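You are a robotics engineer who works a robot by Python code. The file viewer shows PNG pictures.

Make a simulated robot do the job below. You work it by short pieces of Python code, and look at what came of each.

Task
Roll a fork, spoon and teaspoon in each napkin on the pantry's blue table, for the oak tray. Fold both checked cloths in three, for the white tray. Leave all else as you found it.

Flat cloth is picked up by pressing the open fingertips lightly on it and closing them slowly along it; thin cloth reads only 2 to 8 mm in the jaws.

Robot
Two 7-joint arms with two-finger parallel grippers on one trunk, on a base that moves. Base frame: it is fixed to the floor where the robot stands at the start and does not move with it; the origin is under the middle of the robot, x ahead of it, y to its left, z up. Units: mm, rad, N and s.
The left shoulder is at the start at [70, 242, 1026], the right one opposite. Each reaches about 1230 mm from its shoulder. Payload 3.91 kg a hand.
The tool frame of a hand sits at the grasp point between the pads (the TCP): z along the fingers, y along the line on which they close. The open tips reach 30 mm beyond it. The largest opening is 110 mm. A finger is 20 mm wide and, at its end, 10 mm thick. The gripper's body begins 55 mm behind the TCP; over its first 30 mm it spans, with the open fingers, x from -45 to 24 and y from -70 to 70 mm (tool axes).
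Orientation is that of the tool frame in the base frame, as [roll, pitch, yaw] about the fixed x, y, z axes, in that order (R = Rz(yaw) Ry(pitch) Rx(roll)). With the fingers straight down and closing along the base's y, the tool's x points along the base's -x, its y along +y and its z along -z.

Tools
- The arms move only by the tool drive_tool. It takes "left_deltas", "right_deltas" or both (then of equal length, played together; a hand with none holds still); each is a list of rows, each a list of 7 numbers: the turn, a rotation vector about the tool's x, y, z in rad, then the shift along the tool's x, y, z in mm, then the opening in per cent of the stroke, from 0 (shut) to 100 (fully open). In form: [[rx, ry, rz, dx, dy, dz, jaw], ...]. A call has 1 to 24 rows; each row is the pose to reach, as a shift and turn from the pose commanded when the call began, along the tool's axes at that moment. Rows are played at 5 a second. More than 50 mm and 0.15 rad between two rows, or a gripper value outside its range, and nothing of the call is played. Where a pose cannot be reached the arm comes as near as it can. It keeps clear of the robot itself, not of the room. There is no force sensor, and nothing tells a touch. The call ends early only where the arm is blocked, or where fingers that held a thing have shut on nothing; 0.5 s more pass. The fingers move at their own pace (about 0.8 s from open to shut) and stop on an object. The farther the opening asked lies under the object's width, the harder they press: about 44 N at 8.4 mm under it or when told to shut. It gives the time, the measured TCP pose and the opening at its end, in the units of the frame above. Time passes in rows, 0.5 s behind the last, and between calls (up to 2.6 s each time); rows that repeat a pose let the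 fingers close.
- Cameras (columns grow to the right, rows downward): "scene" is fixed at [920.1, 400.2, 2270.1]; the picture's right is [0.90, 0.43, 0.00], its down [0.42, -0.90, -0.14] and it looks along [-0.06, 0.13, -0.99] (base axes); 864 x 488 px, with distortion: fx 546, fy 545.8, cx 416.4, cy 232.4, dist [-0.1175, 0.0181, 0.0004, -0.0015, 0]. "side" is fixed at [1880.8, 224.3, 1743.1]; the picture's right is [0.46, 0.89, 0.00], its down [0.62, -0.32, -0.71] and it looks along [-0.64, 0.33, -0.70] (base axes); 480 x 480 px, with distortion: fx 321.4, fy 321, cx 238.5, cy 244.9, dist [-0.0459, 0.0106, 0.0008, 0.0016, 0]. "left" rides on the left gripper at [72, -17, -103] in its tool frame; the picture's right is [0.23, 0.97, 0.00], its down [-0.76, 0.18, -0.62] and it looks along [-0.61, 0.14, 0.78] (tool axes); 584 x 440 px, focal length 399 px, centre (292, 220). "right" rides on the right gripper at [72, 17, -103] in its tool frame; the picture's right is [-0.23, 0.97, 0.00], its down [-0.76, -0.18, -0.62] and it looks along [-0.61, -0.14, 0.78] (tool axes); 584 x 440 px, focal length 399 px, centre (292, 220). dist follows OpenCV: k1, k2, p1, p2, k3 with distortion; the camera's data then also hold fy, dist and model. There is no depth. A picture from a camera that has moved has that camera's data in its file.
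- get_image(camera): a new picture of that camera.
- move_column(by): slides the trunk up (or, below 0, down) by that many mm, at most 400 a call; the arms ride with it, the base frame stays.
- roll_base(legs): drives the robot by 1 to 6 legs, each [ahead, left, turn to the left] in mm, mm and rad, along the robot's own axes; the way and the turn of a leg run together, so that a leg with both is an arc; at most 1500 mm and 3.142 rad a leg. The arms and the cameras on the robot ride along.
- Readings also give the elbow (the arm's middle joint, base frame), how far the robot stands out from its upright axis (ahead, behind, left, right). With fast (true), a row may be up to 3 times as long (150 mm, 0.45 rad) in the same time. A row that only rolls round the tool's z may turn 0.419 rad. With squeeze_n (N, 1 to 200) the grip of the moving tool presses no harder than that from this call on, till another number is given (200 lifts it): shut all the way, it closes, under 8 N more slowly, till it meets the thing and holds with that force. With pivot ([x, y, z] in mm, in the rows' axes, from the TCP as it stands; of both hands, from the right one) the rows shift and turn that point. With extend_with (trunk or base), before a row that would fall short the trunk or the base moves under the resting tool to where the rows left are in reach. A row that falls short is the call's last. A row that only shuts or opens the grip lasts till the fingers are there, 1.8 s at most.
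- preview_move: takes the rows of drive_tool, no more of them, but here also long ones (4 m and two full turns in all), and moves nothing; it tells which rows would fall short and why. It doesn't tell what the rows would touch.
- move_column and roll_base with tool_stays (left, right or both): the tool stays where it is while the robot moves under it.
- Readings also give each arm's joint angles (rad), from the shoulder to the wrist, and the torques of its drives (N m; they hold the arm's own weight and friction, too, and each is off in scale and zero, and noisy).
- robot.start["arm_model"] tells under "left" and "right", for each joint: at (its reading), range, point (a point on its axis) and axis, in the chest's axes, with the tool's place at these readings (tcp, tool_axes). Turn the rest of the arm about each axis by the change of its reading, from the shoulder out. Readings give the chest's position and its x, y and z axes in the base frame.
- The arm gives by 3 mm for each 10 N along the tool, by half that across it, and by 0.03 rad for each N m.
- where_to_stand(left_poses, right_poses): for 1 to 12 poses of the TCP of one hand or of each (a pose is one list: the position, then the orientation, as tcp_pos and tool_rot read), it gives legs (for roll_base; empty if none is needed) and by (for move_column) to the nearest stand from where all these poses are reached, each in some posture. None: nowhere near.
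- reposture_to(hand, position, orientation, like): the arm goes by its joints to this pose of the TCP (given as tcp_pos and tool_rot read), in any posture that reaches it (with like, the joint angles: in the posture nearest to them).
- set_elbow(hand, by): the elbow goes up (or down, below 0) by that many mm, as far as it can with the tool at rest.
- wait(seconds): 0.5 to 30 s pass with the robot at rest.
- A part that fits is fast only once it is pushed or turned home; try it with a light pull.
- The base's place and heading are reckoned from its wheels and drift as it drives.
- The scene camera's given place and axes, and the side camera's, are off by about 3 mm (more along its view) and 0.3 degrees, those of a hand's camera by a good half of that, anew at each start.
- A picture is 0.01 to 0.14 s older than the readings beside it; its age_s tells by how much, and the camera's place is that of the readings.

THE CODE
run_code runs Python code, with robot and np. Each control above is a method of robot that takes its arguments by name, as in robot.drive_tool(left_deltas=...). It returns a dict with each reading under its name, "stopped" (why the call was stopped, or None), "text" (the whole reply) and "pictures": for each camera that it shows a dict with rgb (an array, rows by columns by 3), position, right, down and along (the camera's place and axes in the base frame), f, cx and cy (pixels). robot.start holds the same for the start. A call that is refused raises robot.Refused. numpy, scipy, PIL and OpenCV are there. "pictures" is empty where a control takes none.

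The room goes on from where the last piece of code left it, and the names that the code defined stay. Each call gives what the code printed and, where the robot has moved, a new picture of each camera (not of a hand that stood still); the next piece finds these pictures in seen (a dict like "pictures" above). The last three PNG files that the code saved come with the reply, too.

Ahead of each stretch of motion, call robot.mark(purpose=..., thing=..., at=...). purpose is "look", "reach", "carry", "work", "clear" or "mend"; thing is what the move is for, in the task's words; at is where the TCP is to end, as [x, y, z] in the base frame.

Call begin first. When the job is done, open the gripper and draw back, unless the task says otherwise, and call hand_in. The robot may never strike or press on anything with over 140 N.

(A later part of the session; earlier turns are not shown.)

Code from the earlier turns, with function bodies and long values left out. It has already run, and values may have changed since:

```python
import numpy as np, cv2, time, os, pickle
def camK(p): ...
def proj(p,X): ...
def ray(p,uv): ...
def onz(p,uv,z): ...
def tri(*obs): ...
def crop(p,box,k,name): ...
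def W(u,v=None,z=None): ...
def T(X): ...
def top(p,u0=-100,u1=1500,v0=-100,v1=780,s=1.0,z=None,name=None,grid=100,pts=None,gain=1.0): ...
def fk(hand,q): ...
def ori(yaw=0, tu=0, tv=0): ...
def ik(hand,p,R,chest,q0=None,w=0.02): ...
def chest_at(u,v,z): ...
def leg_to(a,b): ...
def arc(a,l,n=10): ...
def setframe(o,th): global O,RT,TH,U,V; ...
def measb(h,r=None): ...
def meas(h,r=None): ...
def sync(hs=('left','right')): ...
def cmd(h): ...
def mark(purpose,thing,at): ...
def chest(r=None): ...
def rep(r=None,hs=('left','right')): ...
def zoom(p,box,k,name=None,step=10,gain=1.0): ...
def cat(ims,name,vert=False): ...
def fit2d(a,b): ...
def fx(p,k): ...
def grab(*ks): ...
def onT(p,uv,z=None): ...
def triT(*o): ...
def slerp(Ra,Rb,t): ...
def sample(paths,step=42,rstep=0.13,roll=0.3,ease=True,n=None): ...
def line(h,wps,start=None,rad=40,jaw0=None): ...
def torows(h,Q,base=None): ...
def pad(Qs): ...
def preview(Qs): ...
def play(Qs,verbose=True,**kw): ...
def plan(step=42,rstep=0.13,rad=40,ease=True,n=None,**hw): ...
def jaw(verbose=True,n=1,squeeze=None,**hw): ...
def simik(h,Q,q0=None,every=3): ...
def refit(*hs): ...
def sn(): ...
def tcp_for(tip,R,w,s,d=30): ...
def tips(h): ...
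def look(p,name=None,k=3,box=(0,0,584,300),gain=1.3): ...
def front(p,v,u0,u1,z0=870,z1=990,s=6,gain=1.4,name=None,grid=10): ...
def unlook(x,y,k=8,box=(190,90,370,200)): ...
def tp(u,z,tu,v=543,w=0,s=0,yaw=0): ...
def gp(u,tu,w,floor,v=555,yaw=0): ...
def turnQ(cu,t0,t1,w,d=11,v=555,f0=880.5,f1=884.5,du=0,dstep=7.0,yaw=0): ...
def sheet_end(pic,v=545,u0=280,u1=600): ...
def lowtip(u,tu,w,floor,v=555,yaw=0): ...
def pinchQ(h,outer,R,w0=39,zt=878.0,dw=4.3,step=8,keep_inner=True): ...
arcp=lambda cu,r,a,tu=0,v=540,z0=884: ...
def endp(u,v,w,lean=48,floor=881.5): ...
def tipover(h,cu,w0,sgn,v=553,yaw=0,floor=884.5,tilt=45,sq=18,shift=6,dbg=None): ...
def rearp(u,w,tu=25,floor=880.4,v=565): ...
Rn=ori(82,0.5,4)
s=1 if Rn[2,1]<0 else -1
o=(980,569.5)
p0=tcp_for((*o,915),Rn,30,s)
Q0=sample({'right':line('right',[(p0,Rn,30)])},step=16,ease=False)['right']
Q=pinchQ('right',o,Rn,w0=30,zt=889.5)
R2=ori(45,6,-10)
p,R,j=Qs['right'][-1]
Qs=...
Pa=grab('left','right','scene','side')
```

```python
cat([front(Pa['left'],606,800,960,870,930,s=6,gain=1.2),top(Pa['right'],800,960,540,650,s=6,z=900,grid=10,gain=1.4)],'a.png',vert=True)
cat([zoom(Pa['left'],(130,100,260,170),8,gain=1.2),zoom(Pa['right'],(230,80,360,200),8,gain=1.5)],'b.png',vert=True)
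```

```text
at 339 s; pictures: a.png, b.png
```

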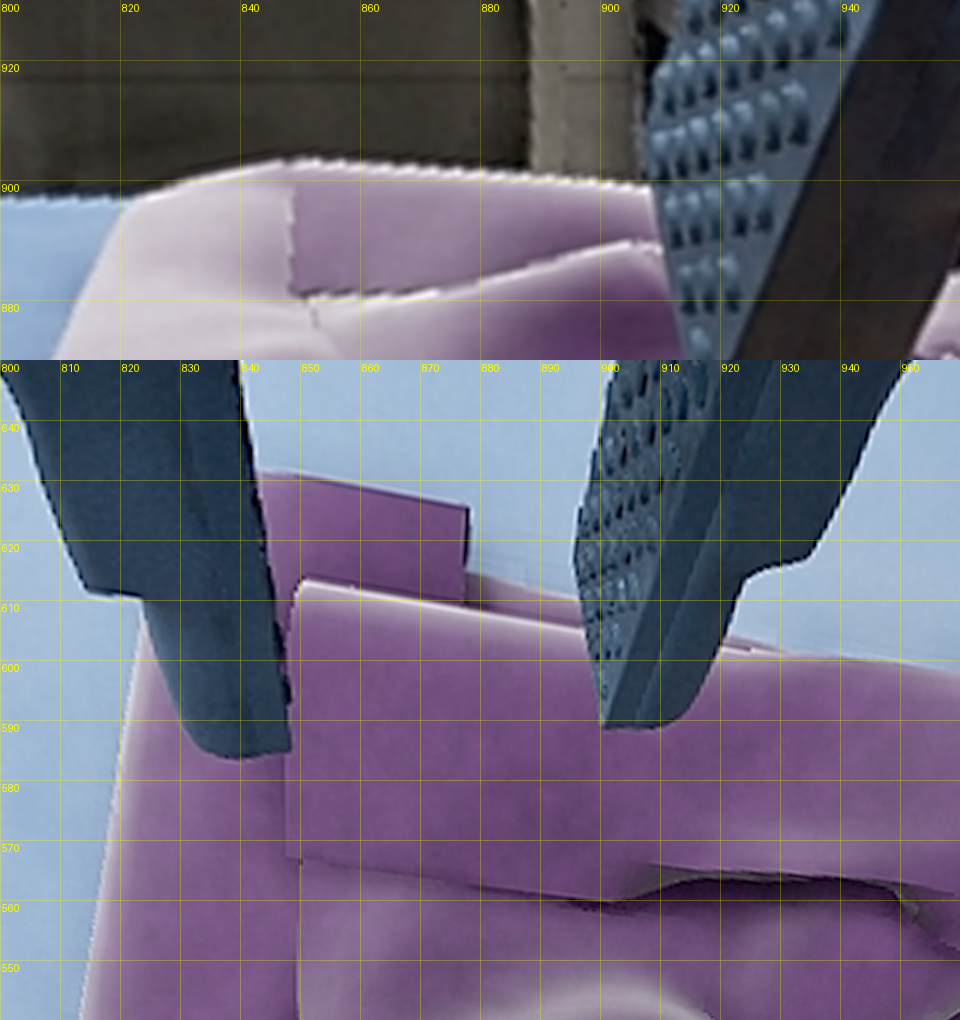

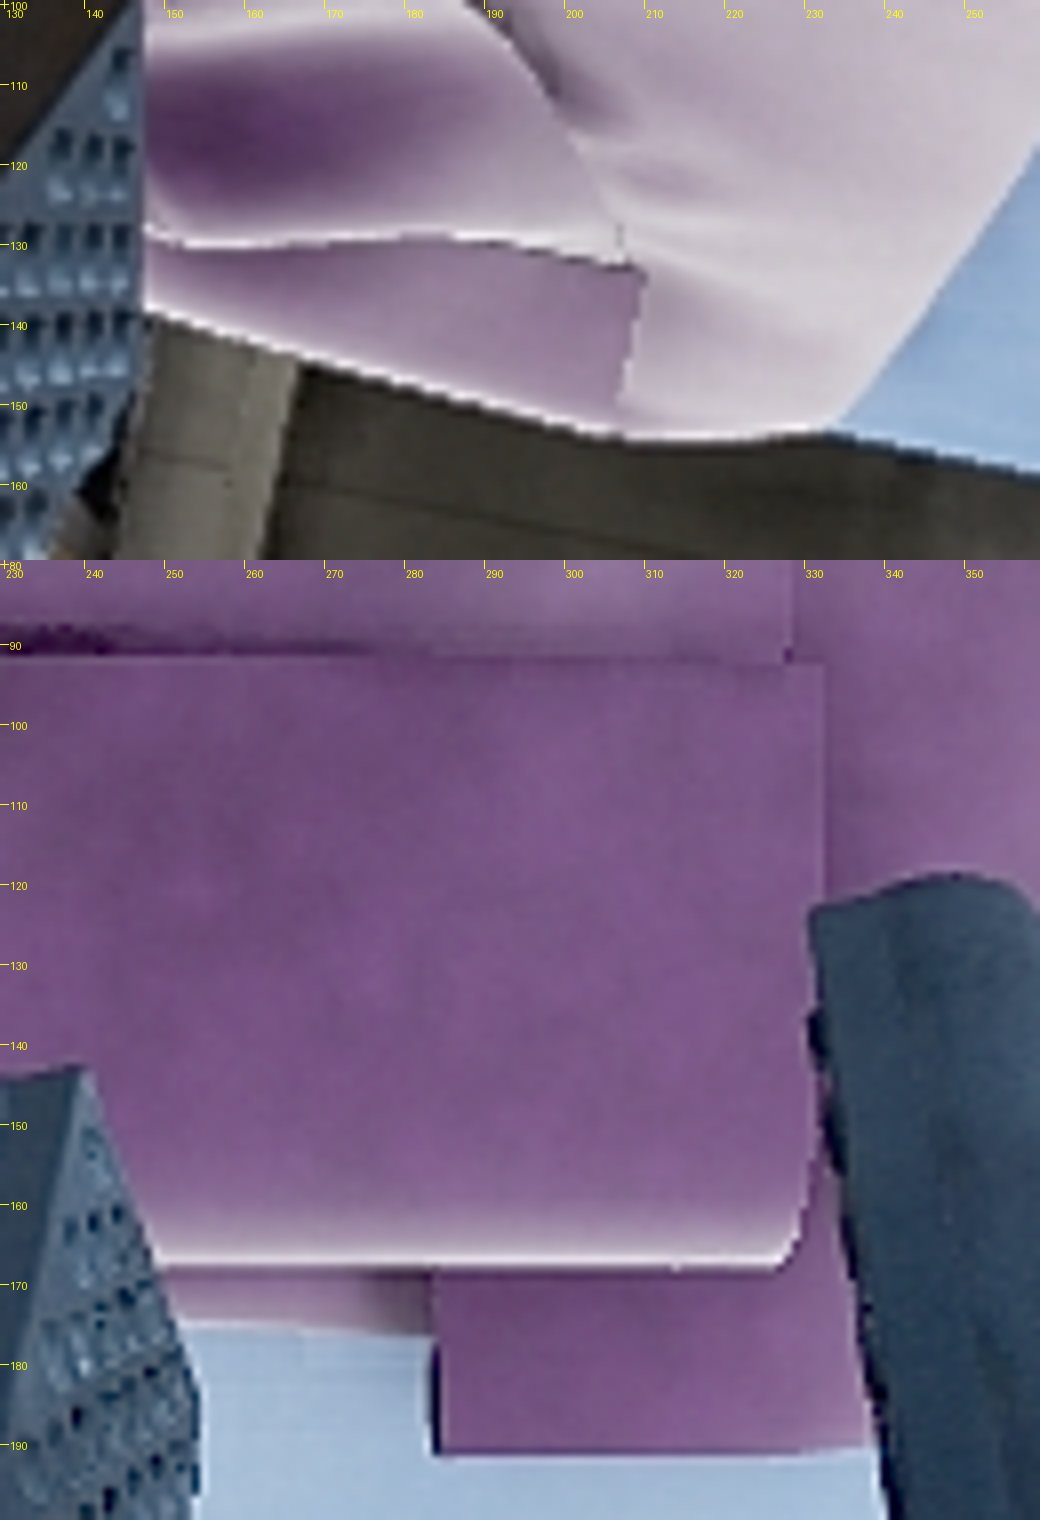

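```python
Rn=ori(81,0.6,4); s=1 if Rn[2,1]<0 else -1
o=(904,607)
mark('mend','napkin 2: corner of the upper layer',(902,590,920))
p0=tcp_for((*o,915),Rn,31,s)
Qs=plan(step=20,rstep=0.14,rad=20,right=[(p0+[0,-2,22],Rn,31),(p0,Rn,31)],ease=False)
play(Qs,False)
Q=pinchQ('right',o,Rn,w0=31,zt=889)
play({'right':Q},squeeze_n=20); print(tips('right'))
p,R=cmd('right')
mark('mend','napkin 2: corner of the upper layer',(955,545,985))
Qs=plan(step=16,rstep=0.13,rad=25,right=[(p+[12,-6,40],ori(90),0),((955,545,985),ori(120),0)])
play(Qs)
Pa=grab('left','right','scene','side')
cat([look(Pa['right'],k=1.8,box=(0,0,584,300),gain=1.4),look(Pa['left'],k=3,box=(0,0,350,240),gain=1.5)],'b.png',vert=True)
top(Pa['scene'],780,1120,420,680,s=3,z=895,grid=20,gain=1.8,name='a.png')
```

```text
t 345.8 stopped None chest [ 660.04 -311.29 1295.  ]
  right [900.16 585.5  919.7 ] grip 6.5 off [-0.36  0.34 -0.5 ] 0.002 q [ 1.43  0.61 -1.68  1.33  1.55 -1.4  -0.71] elb [1190.  193. 1227.]
(array([899.39, 580.22, 890.  ]), array([900.39, 586.63, 889.55]))
t 347.7 stopped None chest [ 661.12 -312.12 1294.2 ]
  right [954.64 544.75 984.8 ] grip 6.2 off [-0.36 -0.25 -0.2 ] 0.007 q [ 1.5   0.77 -1.67  1.53  1.52 -1.41 -1.34] elb [1260.  145. 1261.]
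at 348 s; pictures: scene, right, side, b.png, a.png
```

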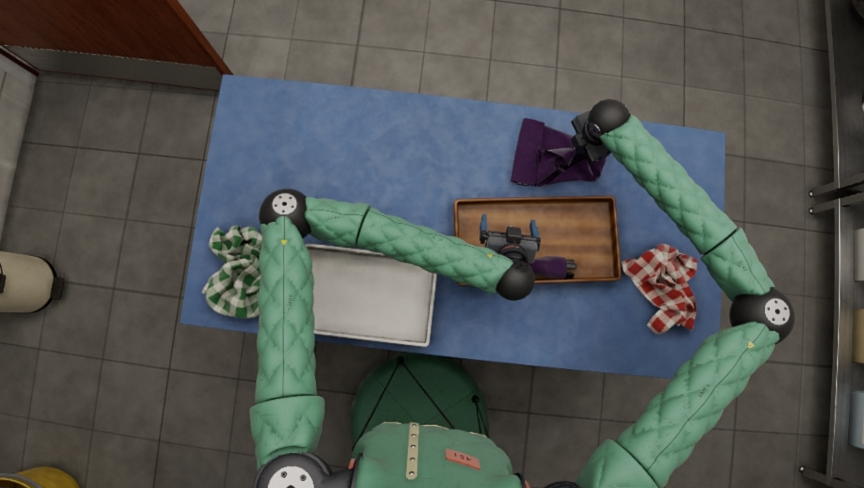

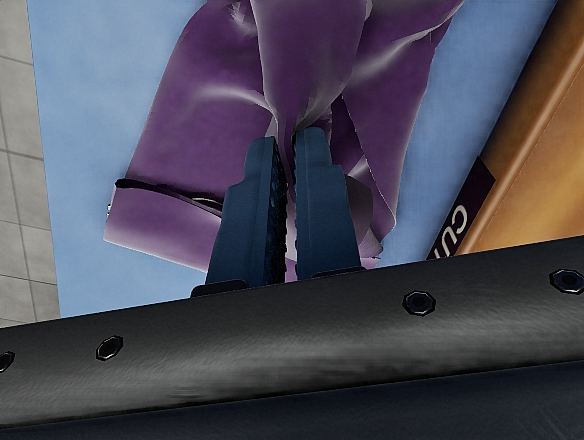

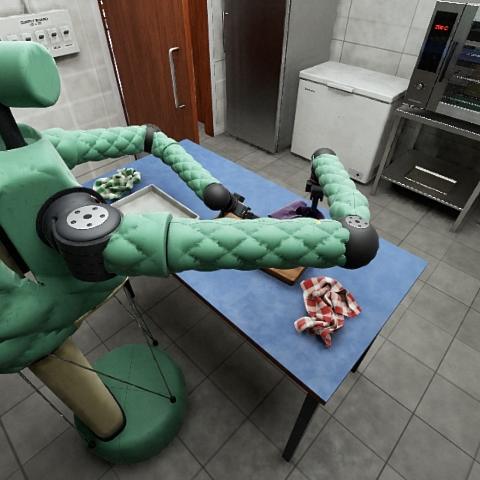

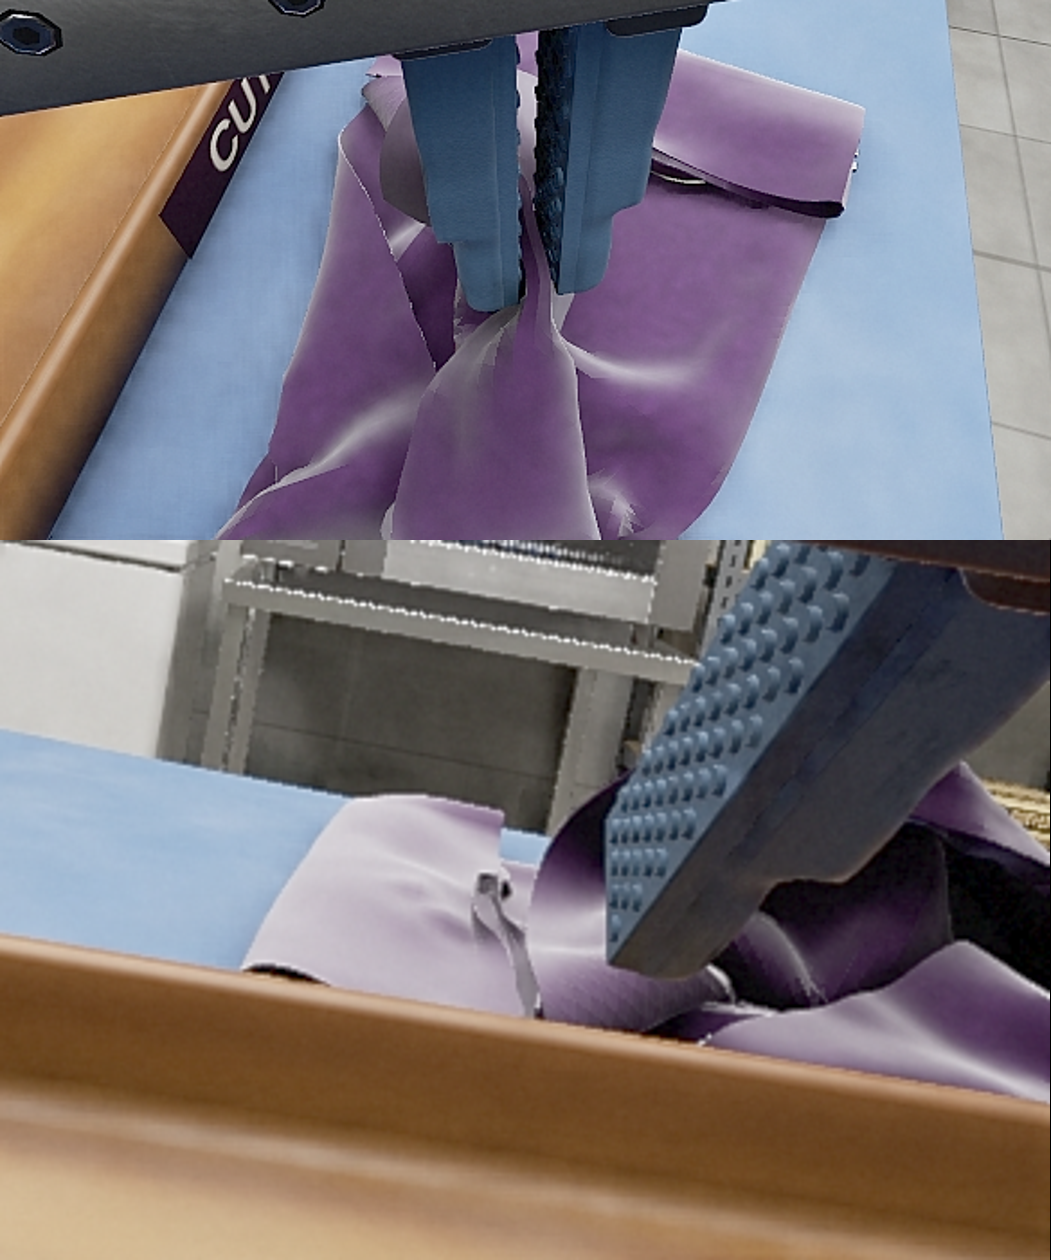

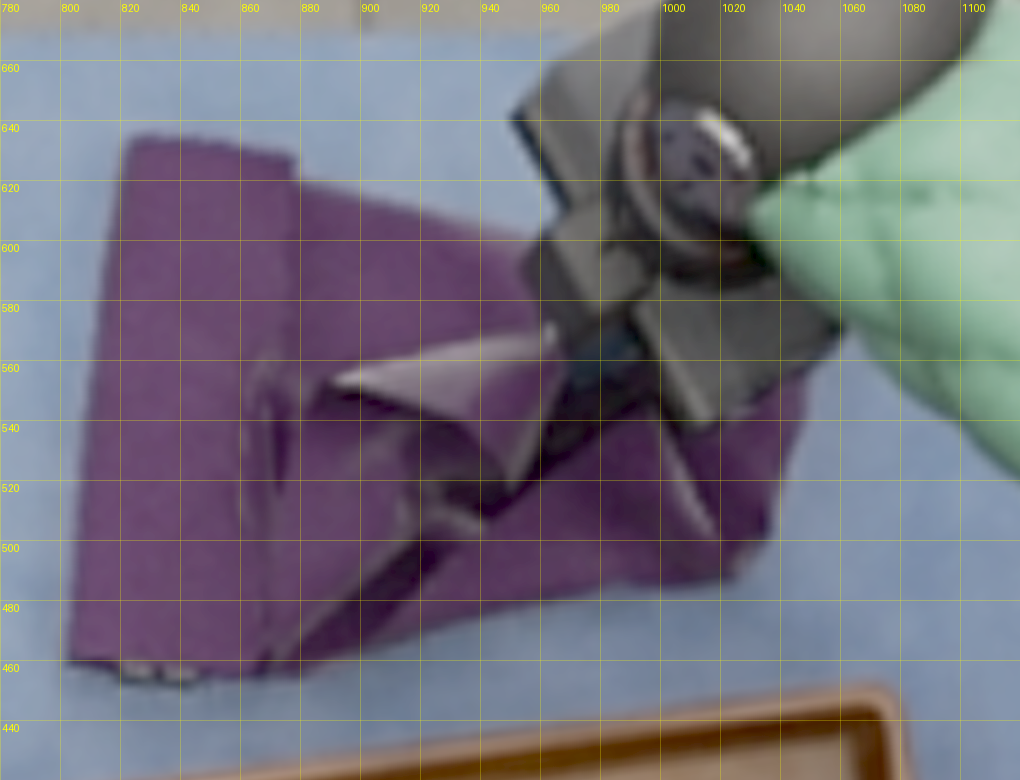

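```python
R2=ori(160,12,0)
mark('mend','napkin 2: corner of the upper layer',(1032,503,930))
Qs=plan(step=18,rstep=0.13,rad=25,right=[((1005,512,972),ori(145,6),0),(tcp_for((1030,503,902),R2,0,0),R2,0)])
play(Qs)
Pa=grab('left','right','scene','side')
cat([look(Pa['right'],k=1.8,box=(0,0,584,300),gain=1.4),look(Pa['left'],k=3,box=(0,0,350,240),gain=1.5)],'b.png',vert=True)
top(Pa['scene'],780,1120,420,680,s=3,z=890,grid=20,gain=1.8,name='a.png')
```

```text
t 350.3 stopped None chest [ 661.74 -312.46 1295.1 ]
  right [1036.22  503.37  931.2 ] grip 1.8 off [-0.02  0.37 -0.14] 0.006 q [ 1.38  0.94 -1.61  1.57  1.63 -1.25 -2.22] elb [1325.   72. 1228.]
at 350 s; pictures: scene, right, side, b.png, a.png
```

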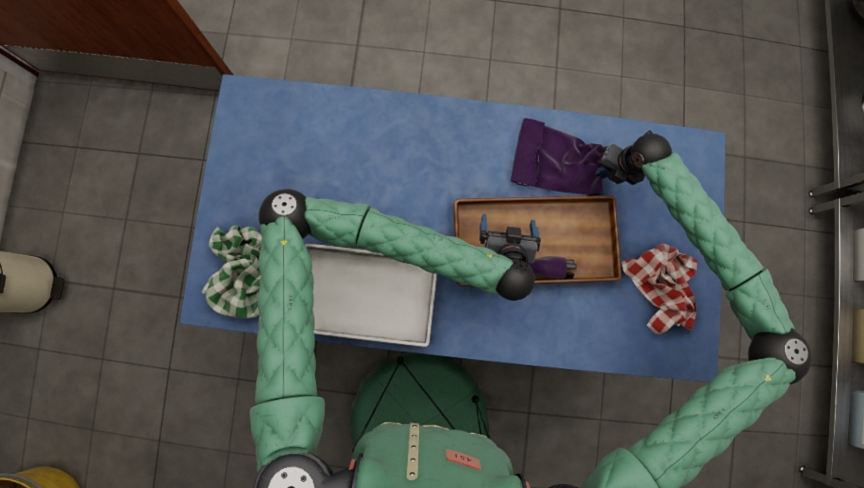

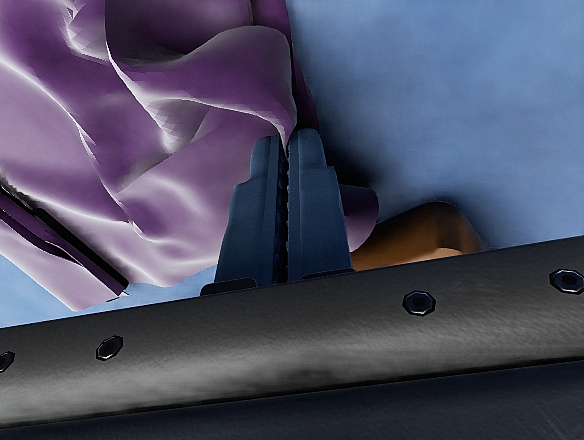

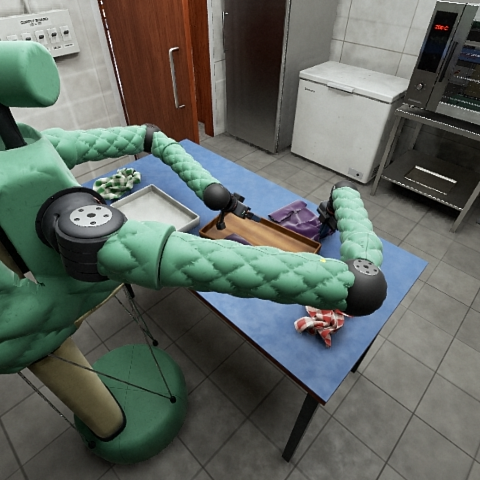

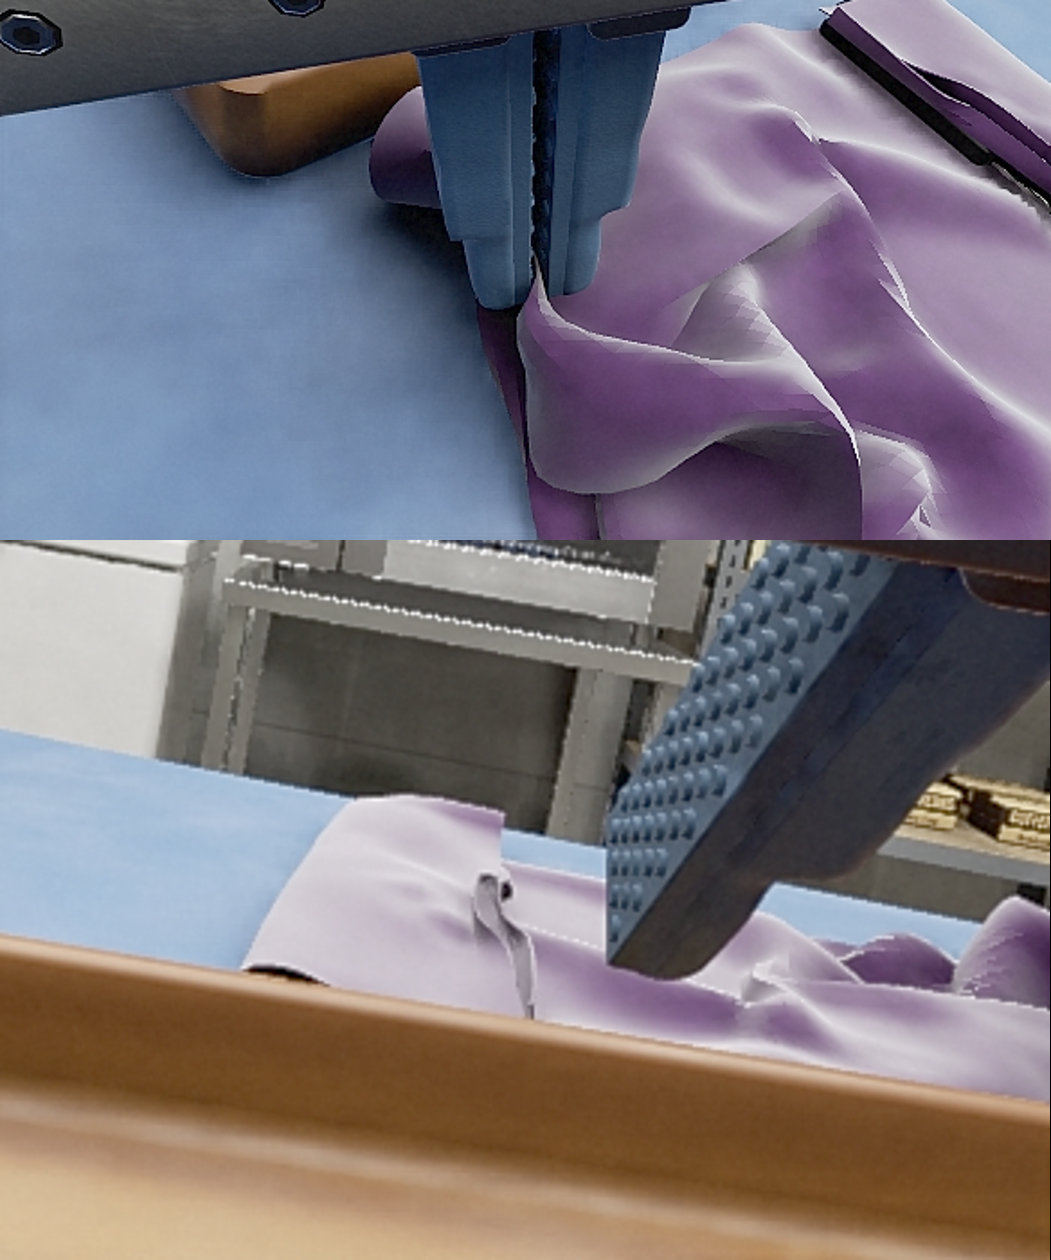

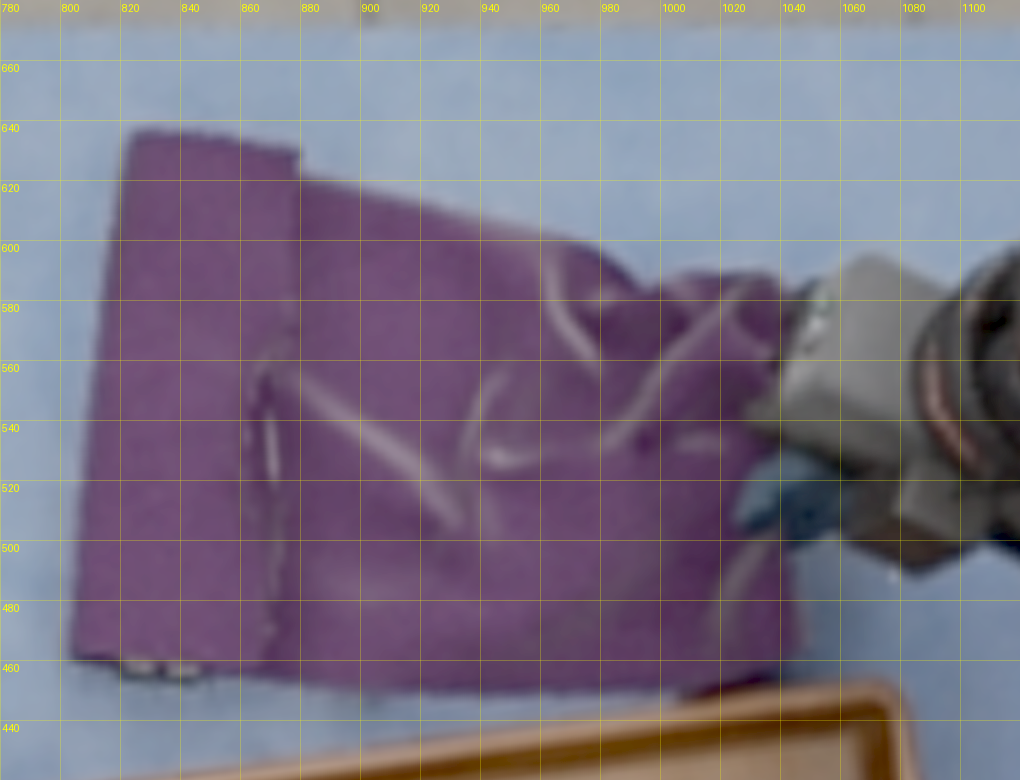

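```python
p,R=cmd('right')
play({'right':[(p,R,10),(p+[0,0,1],R,20)]},False)
Rb=ori(174.2); mark('mend','napkin 2: bundle',(850,545,910))
Qs=plan(step=32,rstep=0.13,rad=30,right=[(p+[4,0,40],R,30),((930,530,990),ori(168,4),70),((850,545,975),Rb,86)])
play(Qs); refit('right')
Pa=grab('left','right','scene','side')
cat([look(Pa['right'],k=1.8,box=(0,0,584,300),gain=1.4),look(Pa['left'],k=3,box=(0,0,350,240),gain=1.5)],'b.png',vert=True)
cat([top(Pa['scene'],780,1120,420,680,s=3,z=890,grid=20,gain=1.8),top(Pa['right'],780,1120,420,680,s=3,z=888,grid=20,gain=1.5)],'a.png',vert=True)
```

```text
t 353.8 stopped None chest [ 659.91 -311.35 1294.6 ]
  right [850.39 545.16 974.7 ] grip 85.8 off [ 0.39  0.16 -0.3 ] 0.004 q [ 1.5   0.64 -1.69  1.52  1.51 -1.41 -2.16] elb [1202.  189. 1257.]
at 354 s; pictures: scene, right, side, b.png, a.png
```

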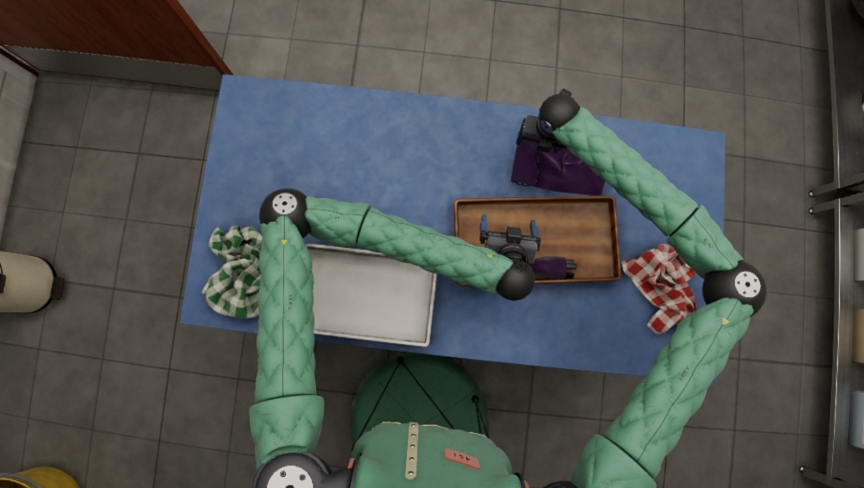

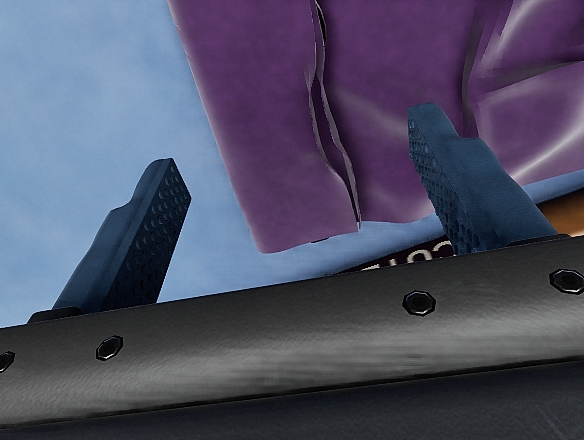

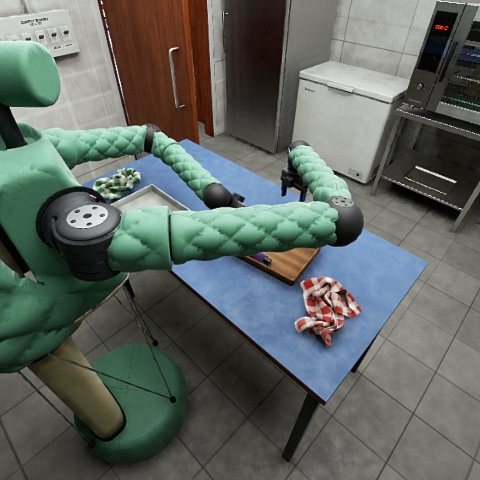

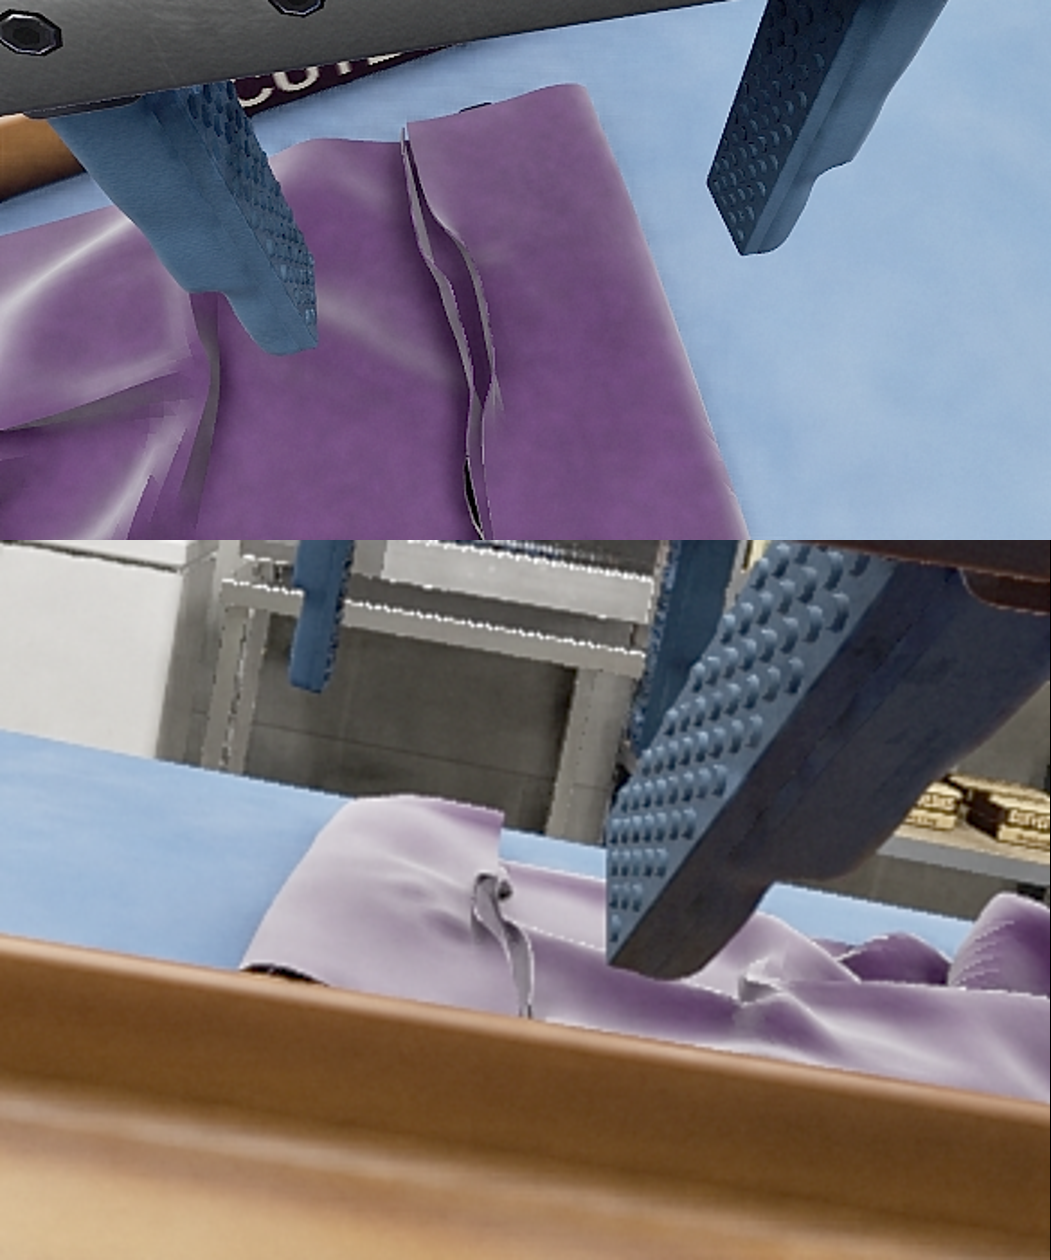

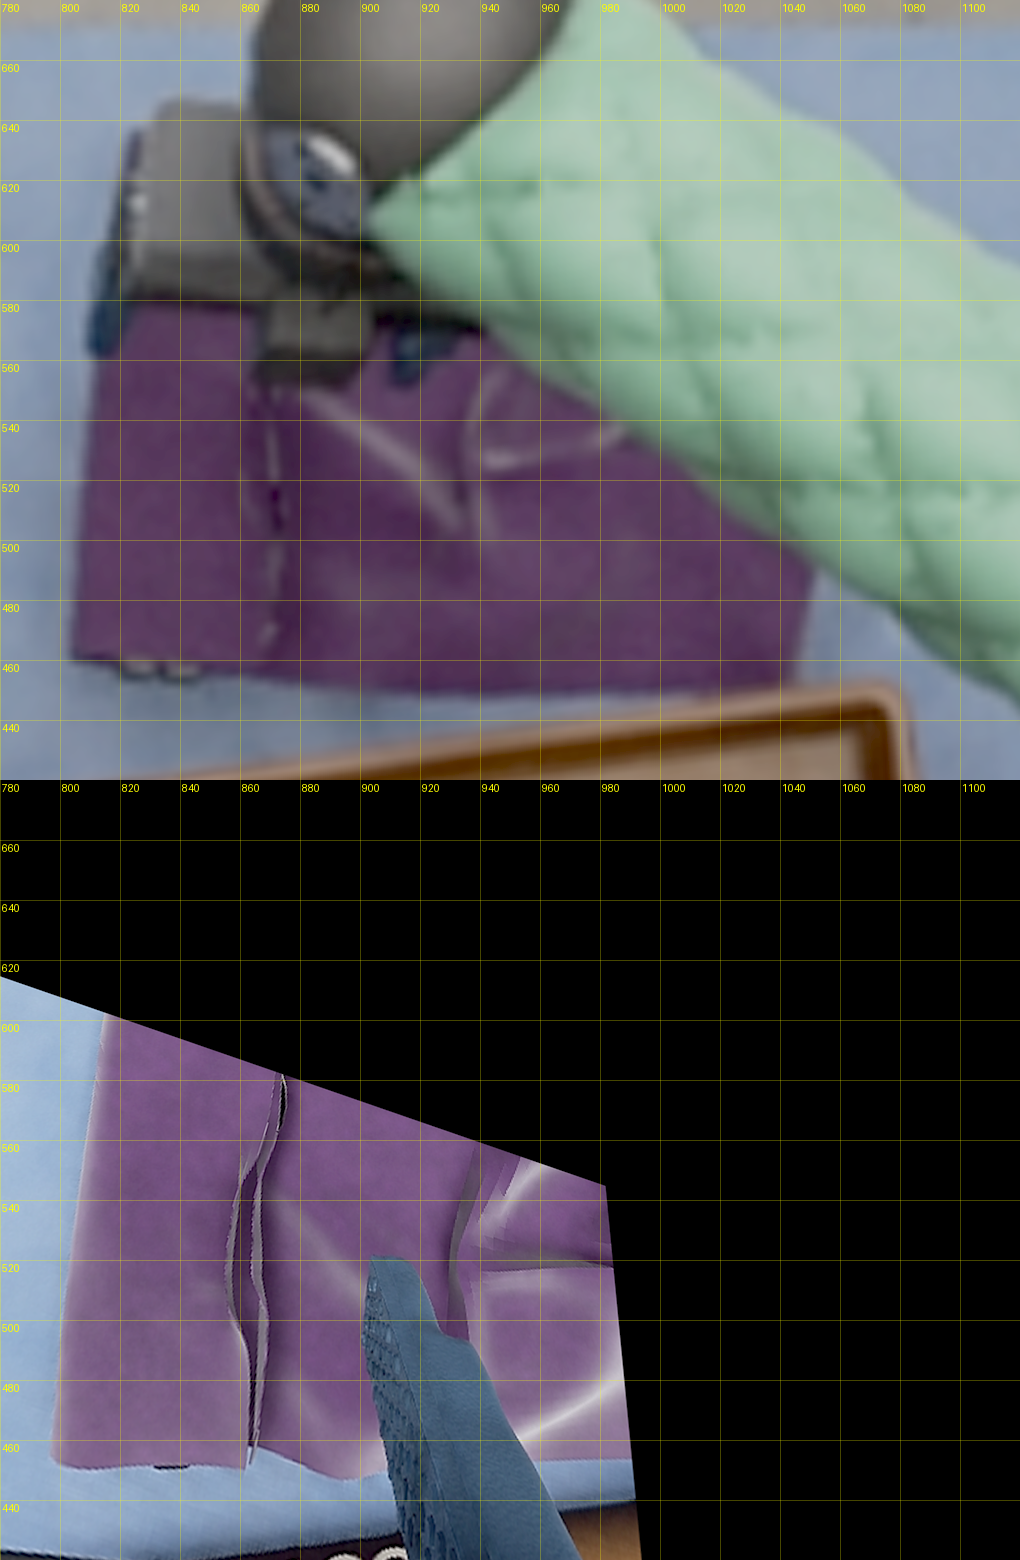

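```python
Rb=ori(174); e=np.array([np.cos(np.radians(-6)),np.sin(np.radians(-6)),0]); rear=np.array([804.8,550,0.])
def bp(w,z): return (rear+e*w/2+[0,0,z+30],Rb,w)
Qs=plan(step=16,rad=10,right=[bp(84,900),bp(84,887)],ease=False)
Qs['right']+=[bp(84,882),bp(84,880)]+[bp(w,880) for w in (80,76,72,68,64,60,57)]
p=bp(53,880.3)[0]
Qs['right']+=[(p,Rb,0)]*6
play(Qs,squeeze_n=28)
Pa=grab('left','right'); i0=look(Pa['right'],k=1.6,box=(0,0,584,300),gain=1.4)
Qs=plan(step=4,right=[(p+[0,0,16],Rb,0)])
play(Qs)
Pa=grab('left','right','scene','side')
cat([i0,look(Pa['right'],k=1.6,box=(0,0,584,300),gain=1.4)],'b.png',vert=True)
front(Pa['left'],460,770,930,870,960,s=6,name='a.png')
top(Pa['scene'],780,1120,420,680,s=3,z=890,grid=20,gain=1.8,name='c.png')
```

```text
t 357.9 stopped None chest [ 659.74 -311.82 1295.1 ]
  right [830.64 547.74 911.8 ] grip 15.3 off [-0.51  0.51  1.5 ] 0.003 q [ 1.43  0.59 -1.71  1.48  1.46 -1.34 -2.15] elb [1180.  198. 1226.]
t 359.7 stopped None chest [ 659.82 -311.32 1295.1 ]
  right [830.21 548.01 926.8 ] grip 14.6 off [-0.95  0.78  0.5 ] 0.003 q [ 1.44  0.59 -1.7   1.49  1.47 -1.36 -2.15] elb [1183.  198. 1232.]
at 360 s; pictures: scene, right, side, b.png, a.png, c.png
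```

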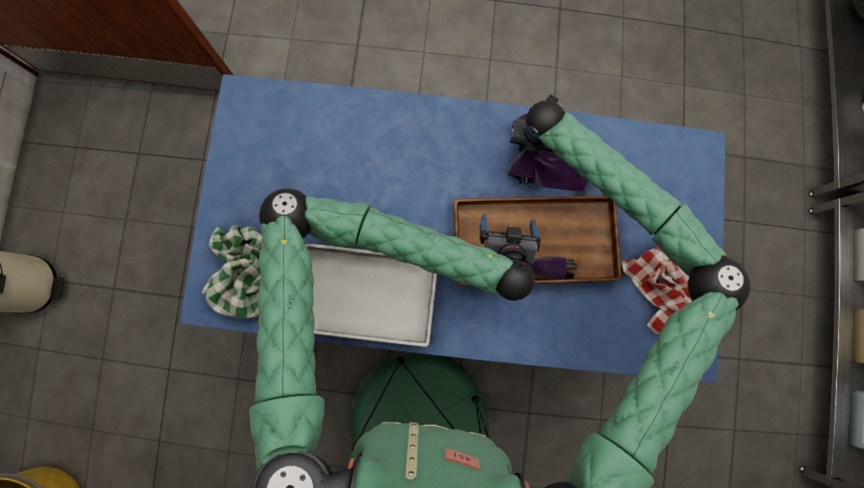

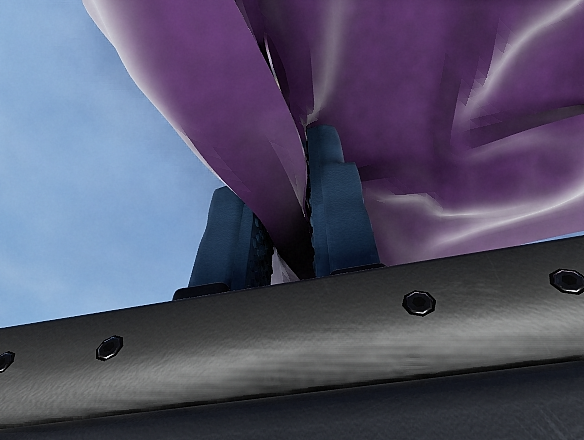

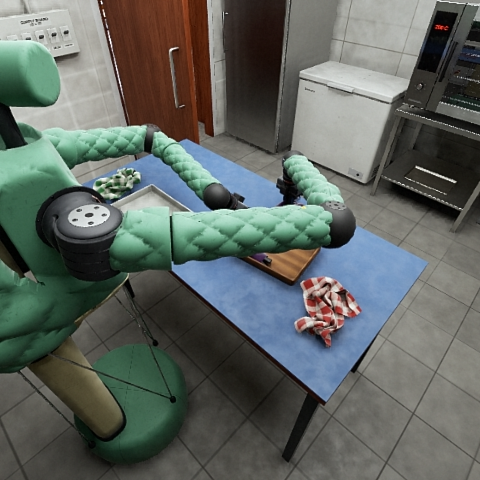

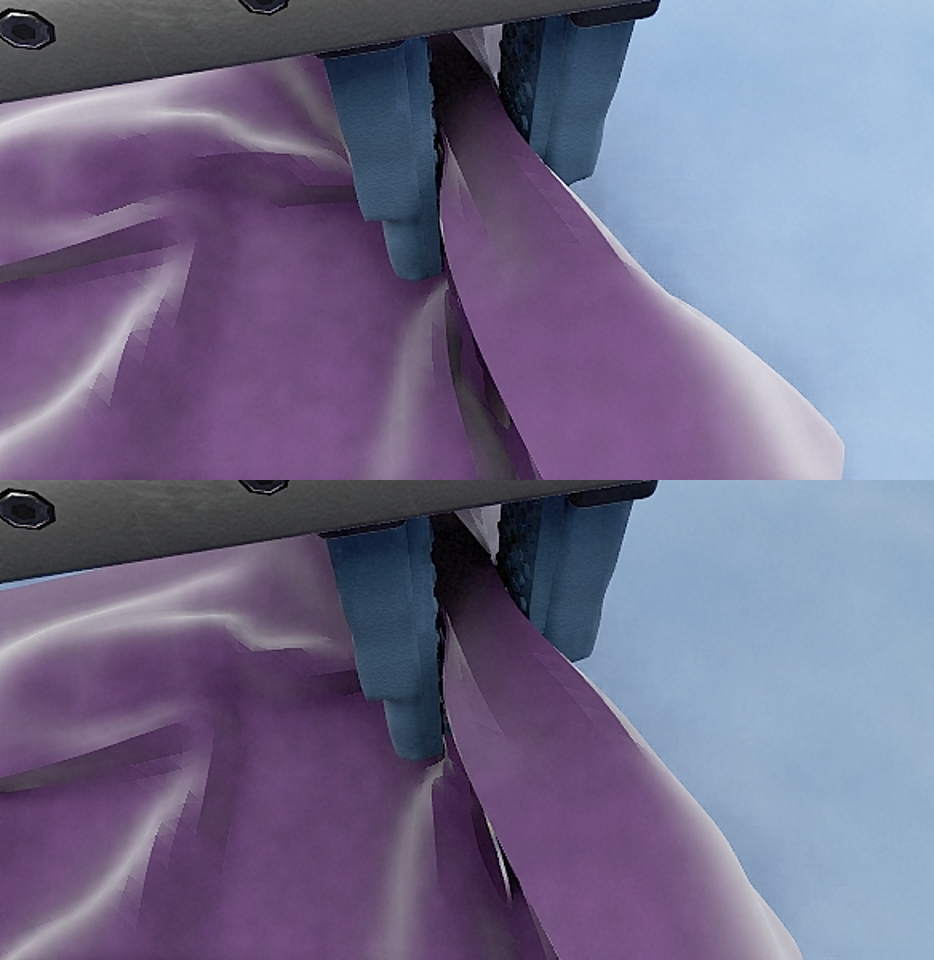

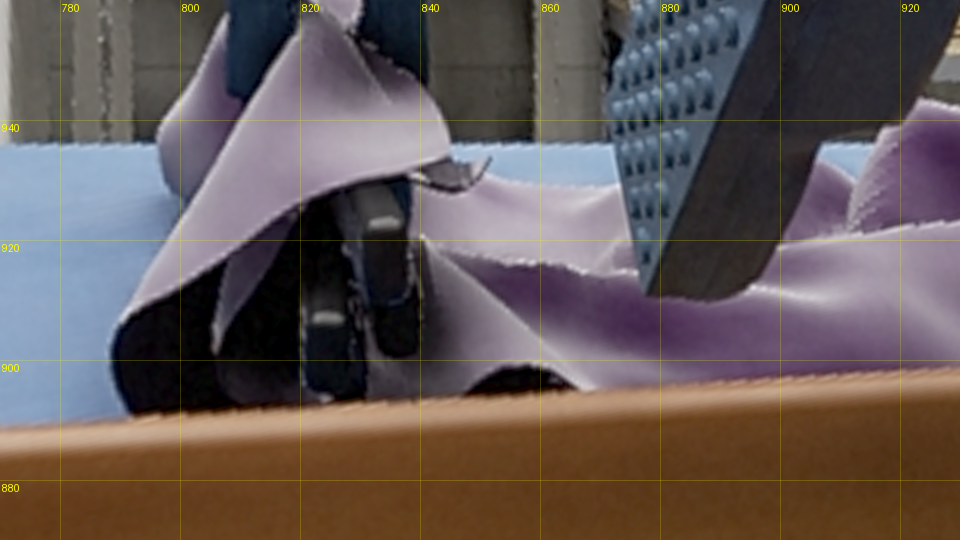

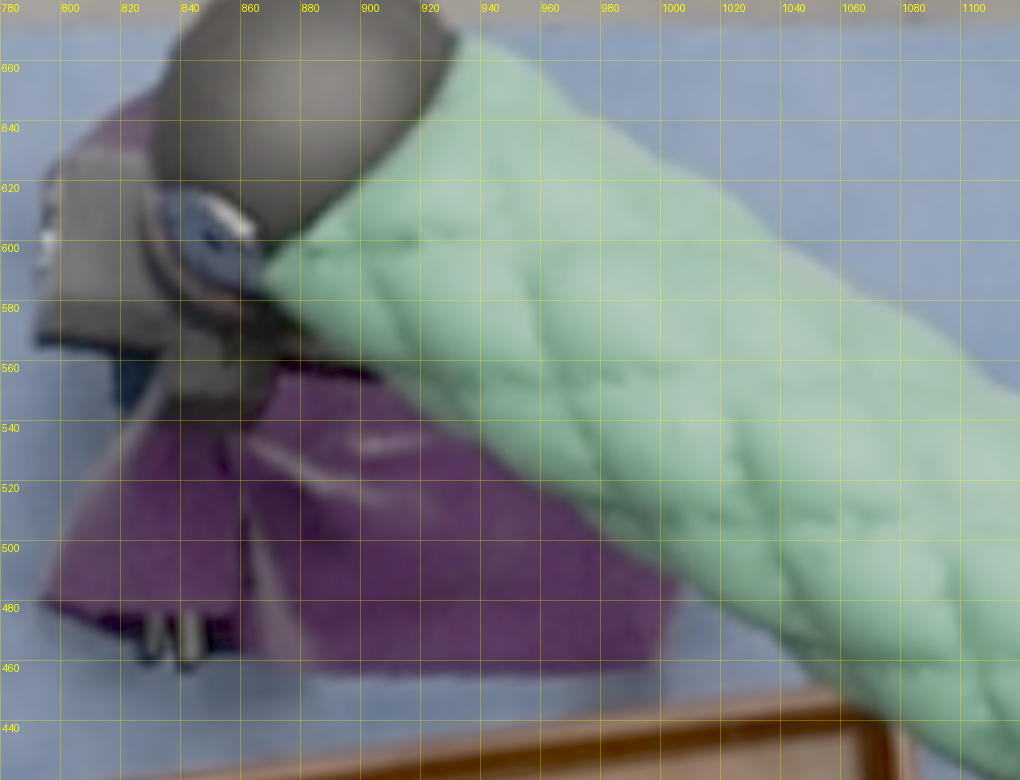

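```python
p,R=cmd('right'); Rb=ori(180)
mark('mend','napkin 2: let the loose end hang straight',(850,552,1150))
Qs=plan(step=22,rad=30,right=[((838,550,1000),ori(176),0),((850,552,1150),Rb,0)])
play(Qs)
Pa=grab('left','right','scene','side')
cat([look(Pa['right'],k=1.6,box=(0,0,584,300),gain=1.4),look(Pa['left'],k=2.2,box=(0,0,450,260),gain=1.5)],'b.png',vert=True)
zoom(Pa['side'],(250,110,350,250),7,'a.png',gain=1.5)
```

```text
t 363.0 stopped None chest [ 660.1  -311.42 1291.7 ]
  right [ 850.04  551.38 1149.2 ] grip 14.6 off [ 0.04 -0.62 -0.8 ] 0.004 q [ 1.67  0.64 -1.61  1.53  1.64 -1.58 -2.27] elb [1204.  186. 1336.]
at 364 s; pictures: scene, right, side, b.png, a.png
```

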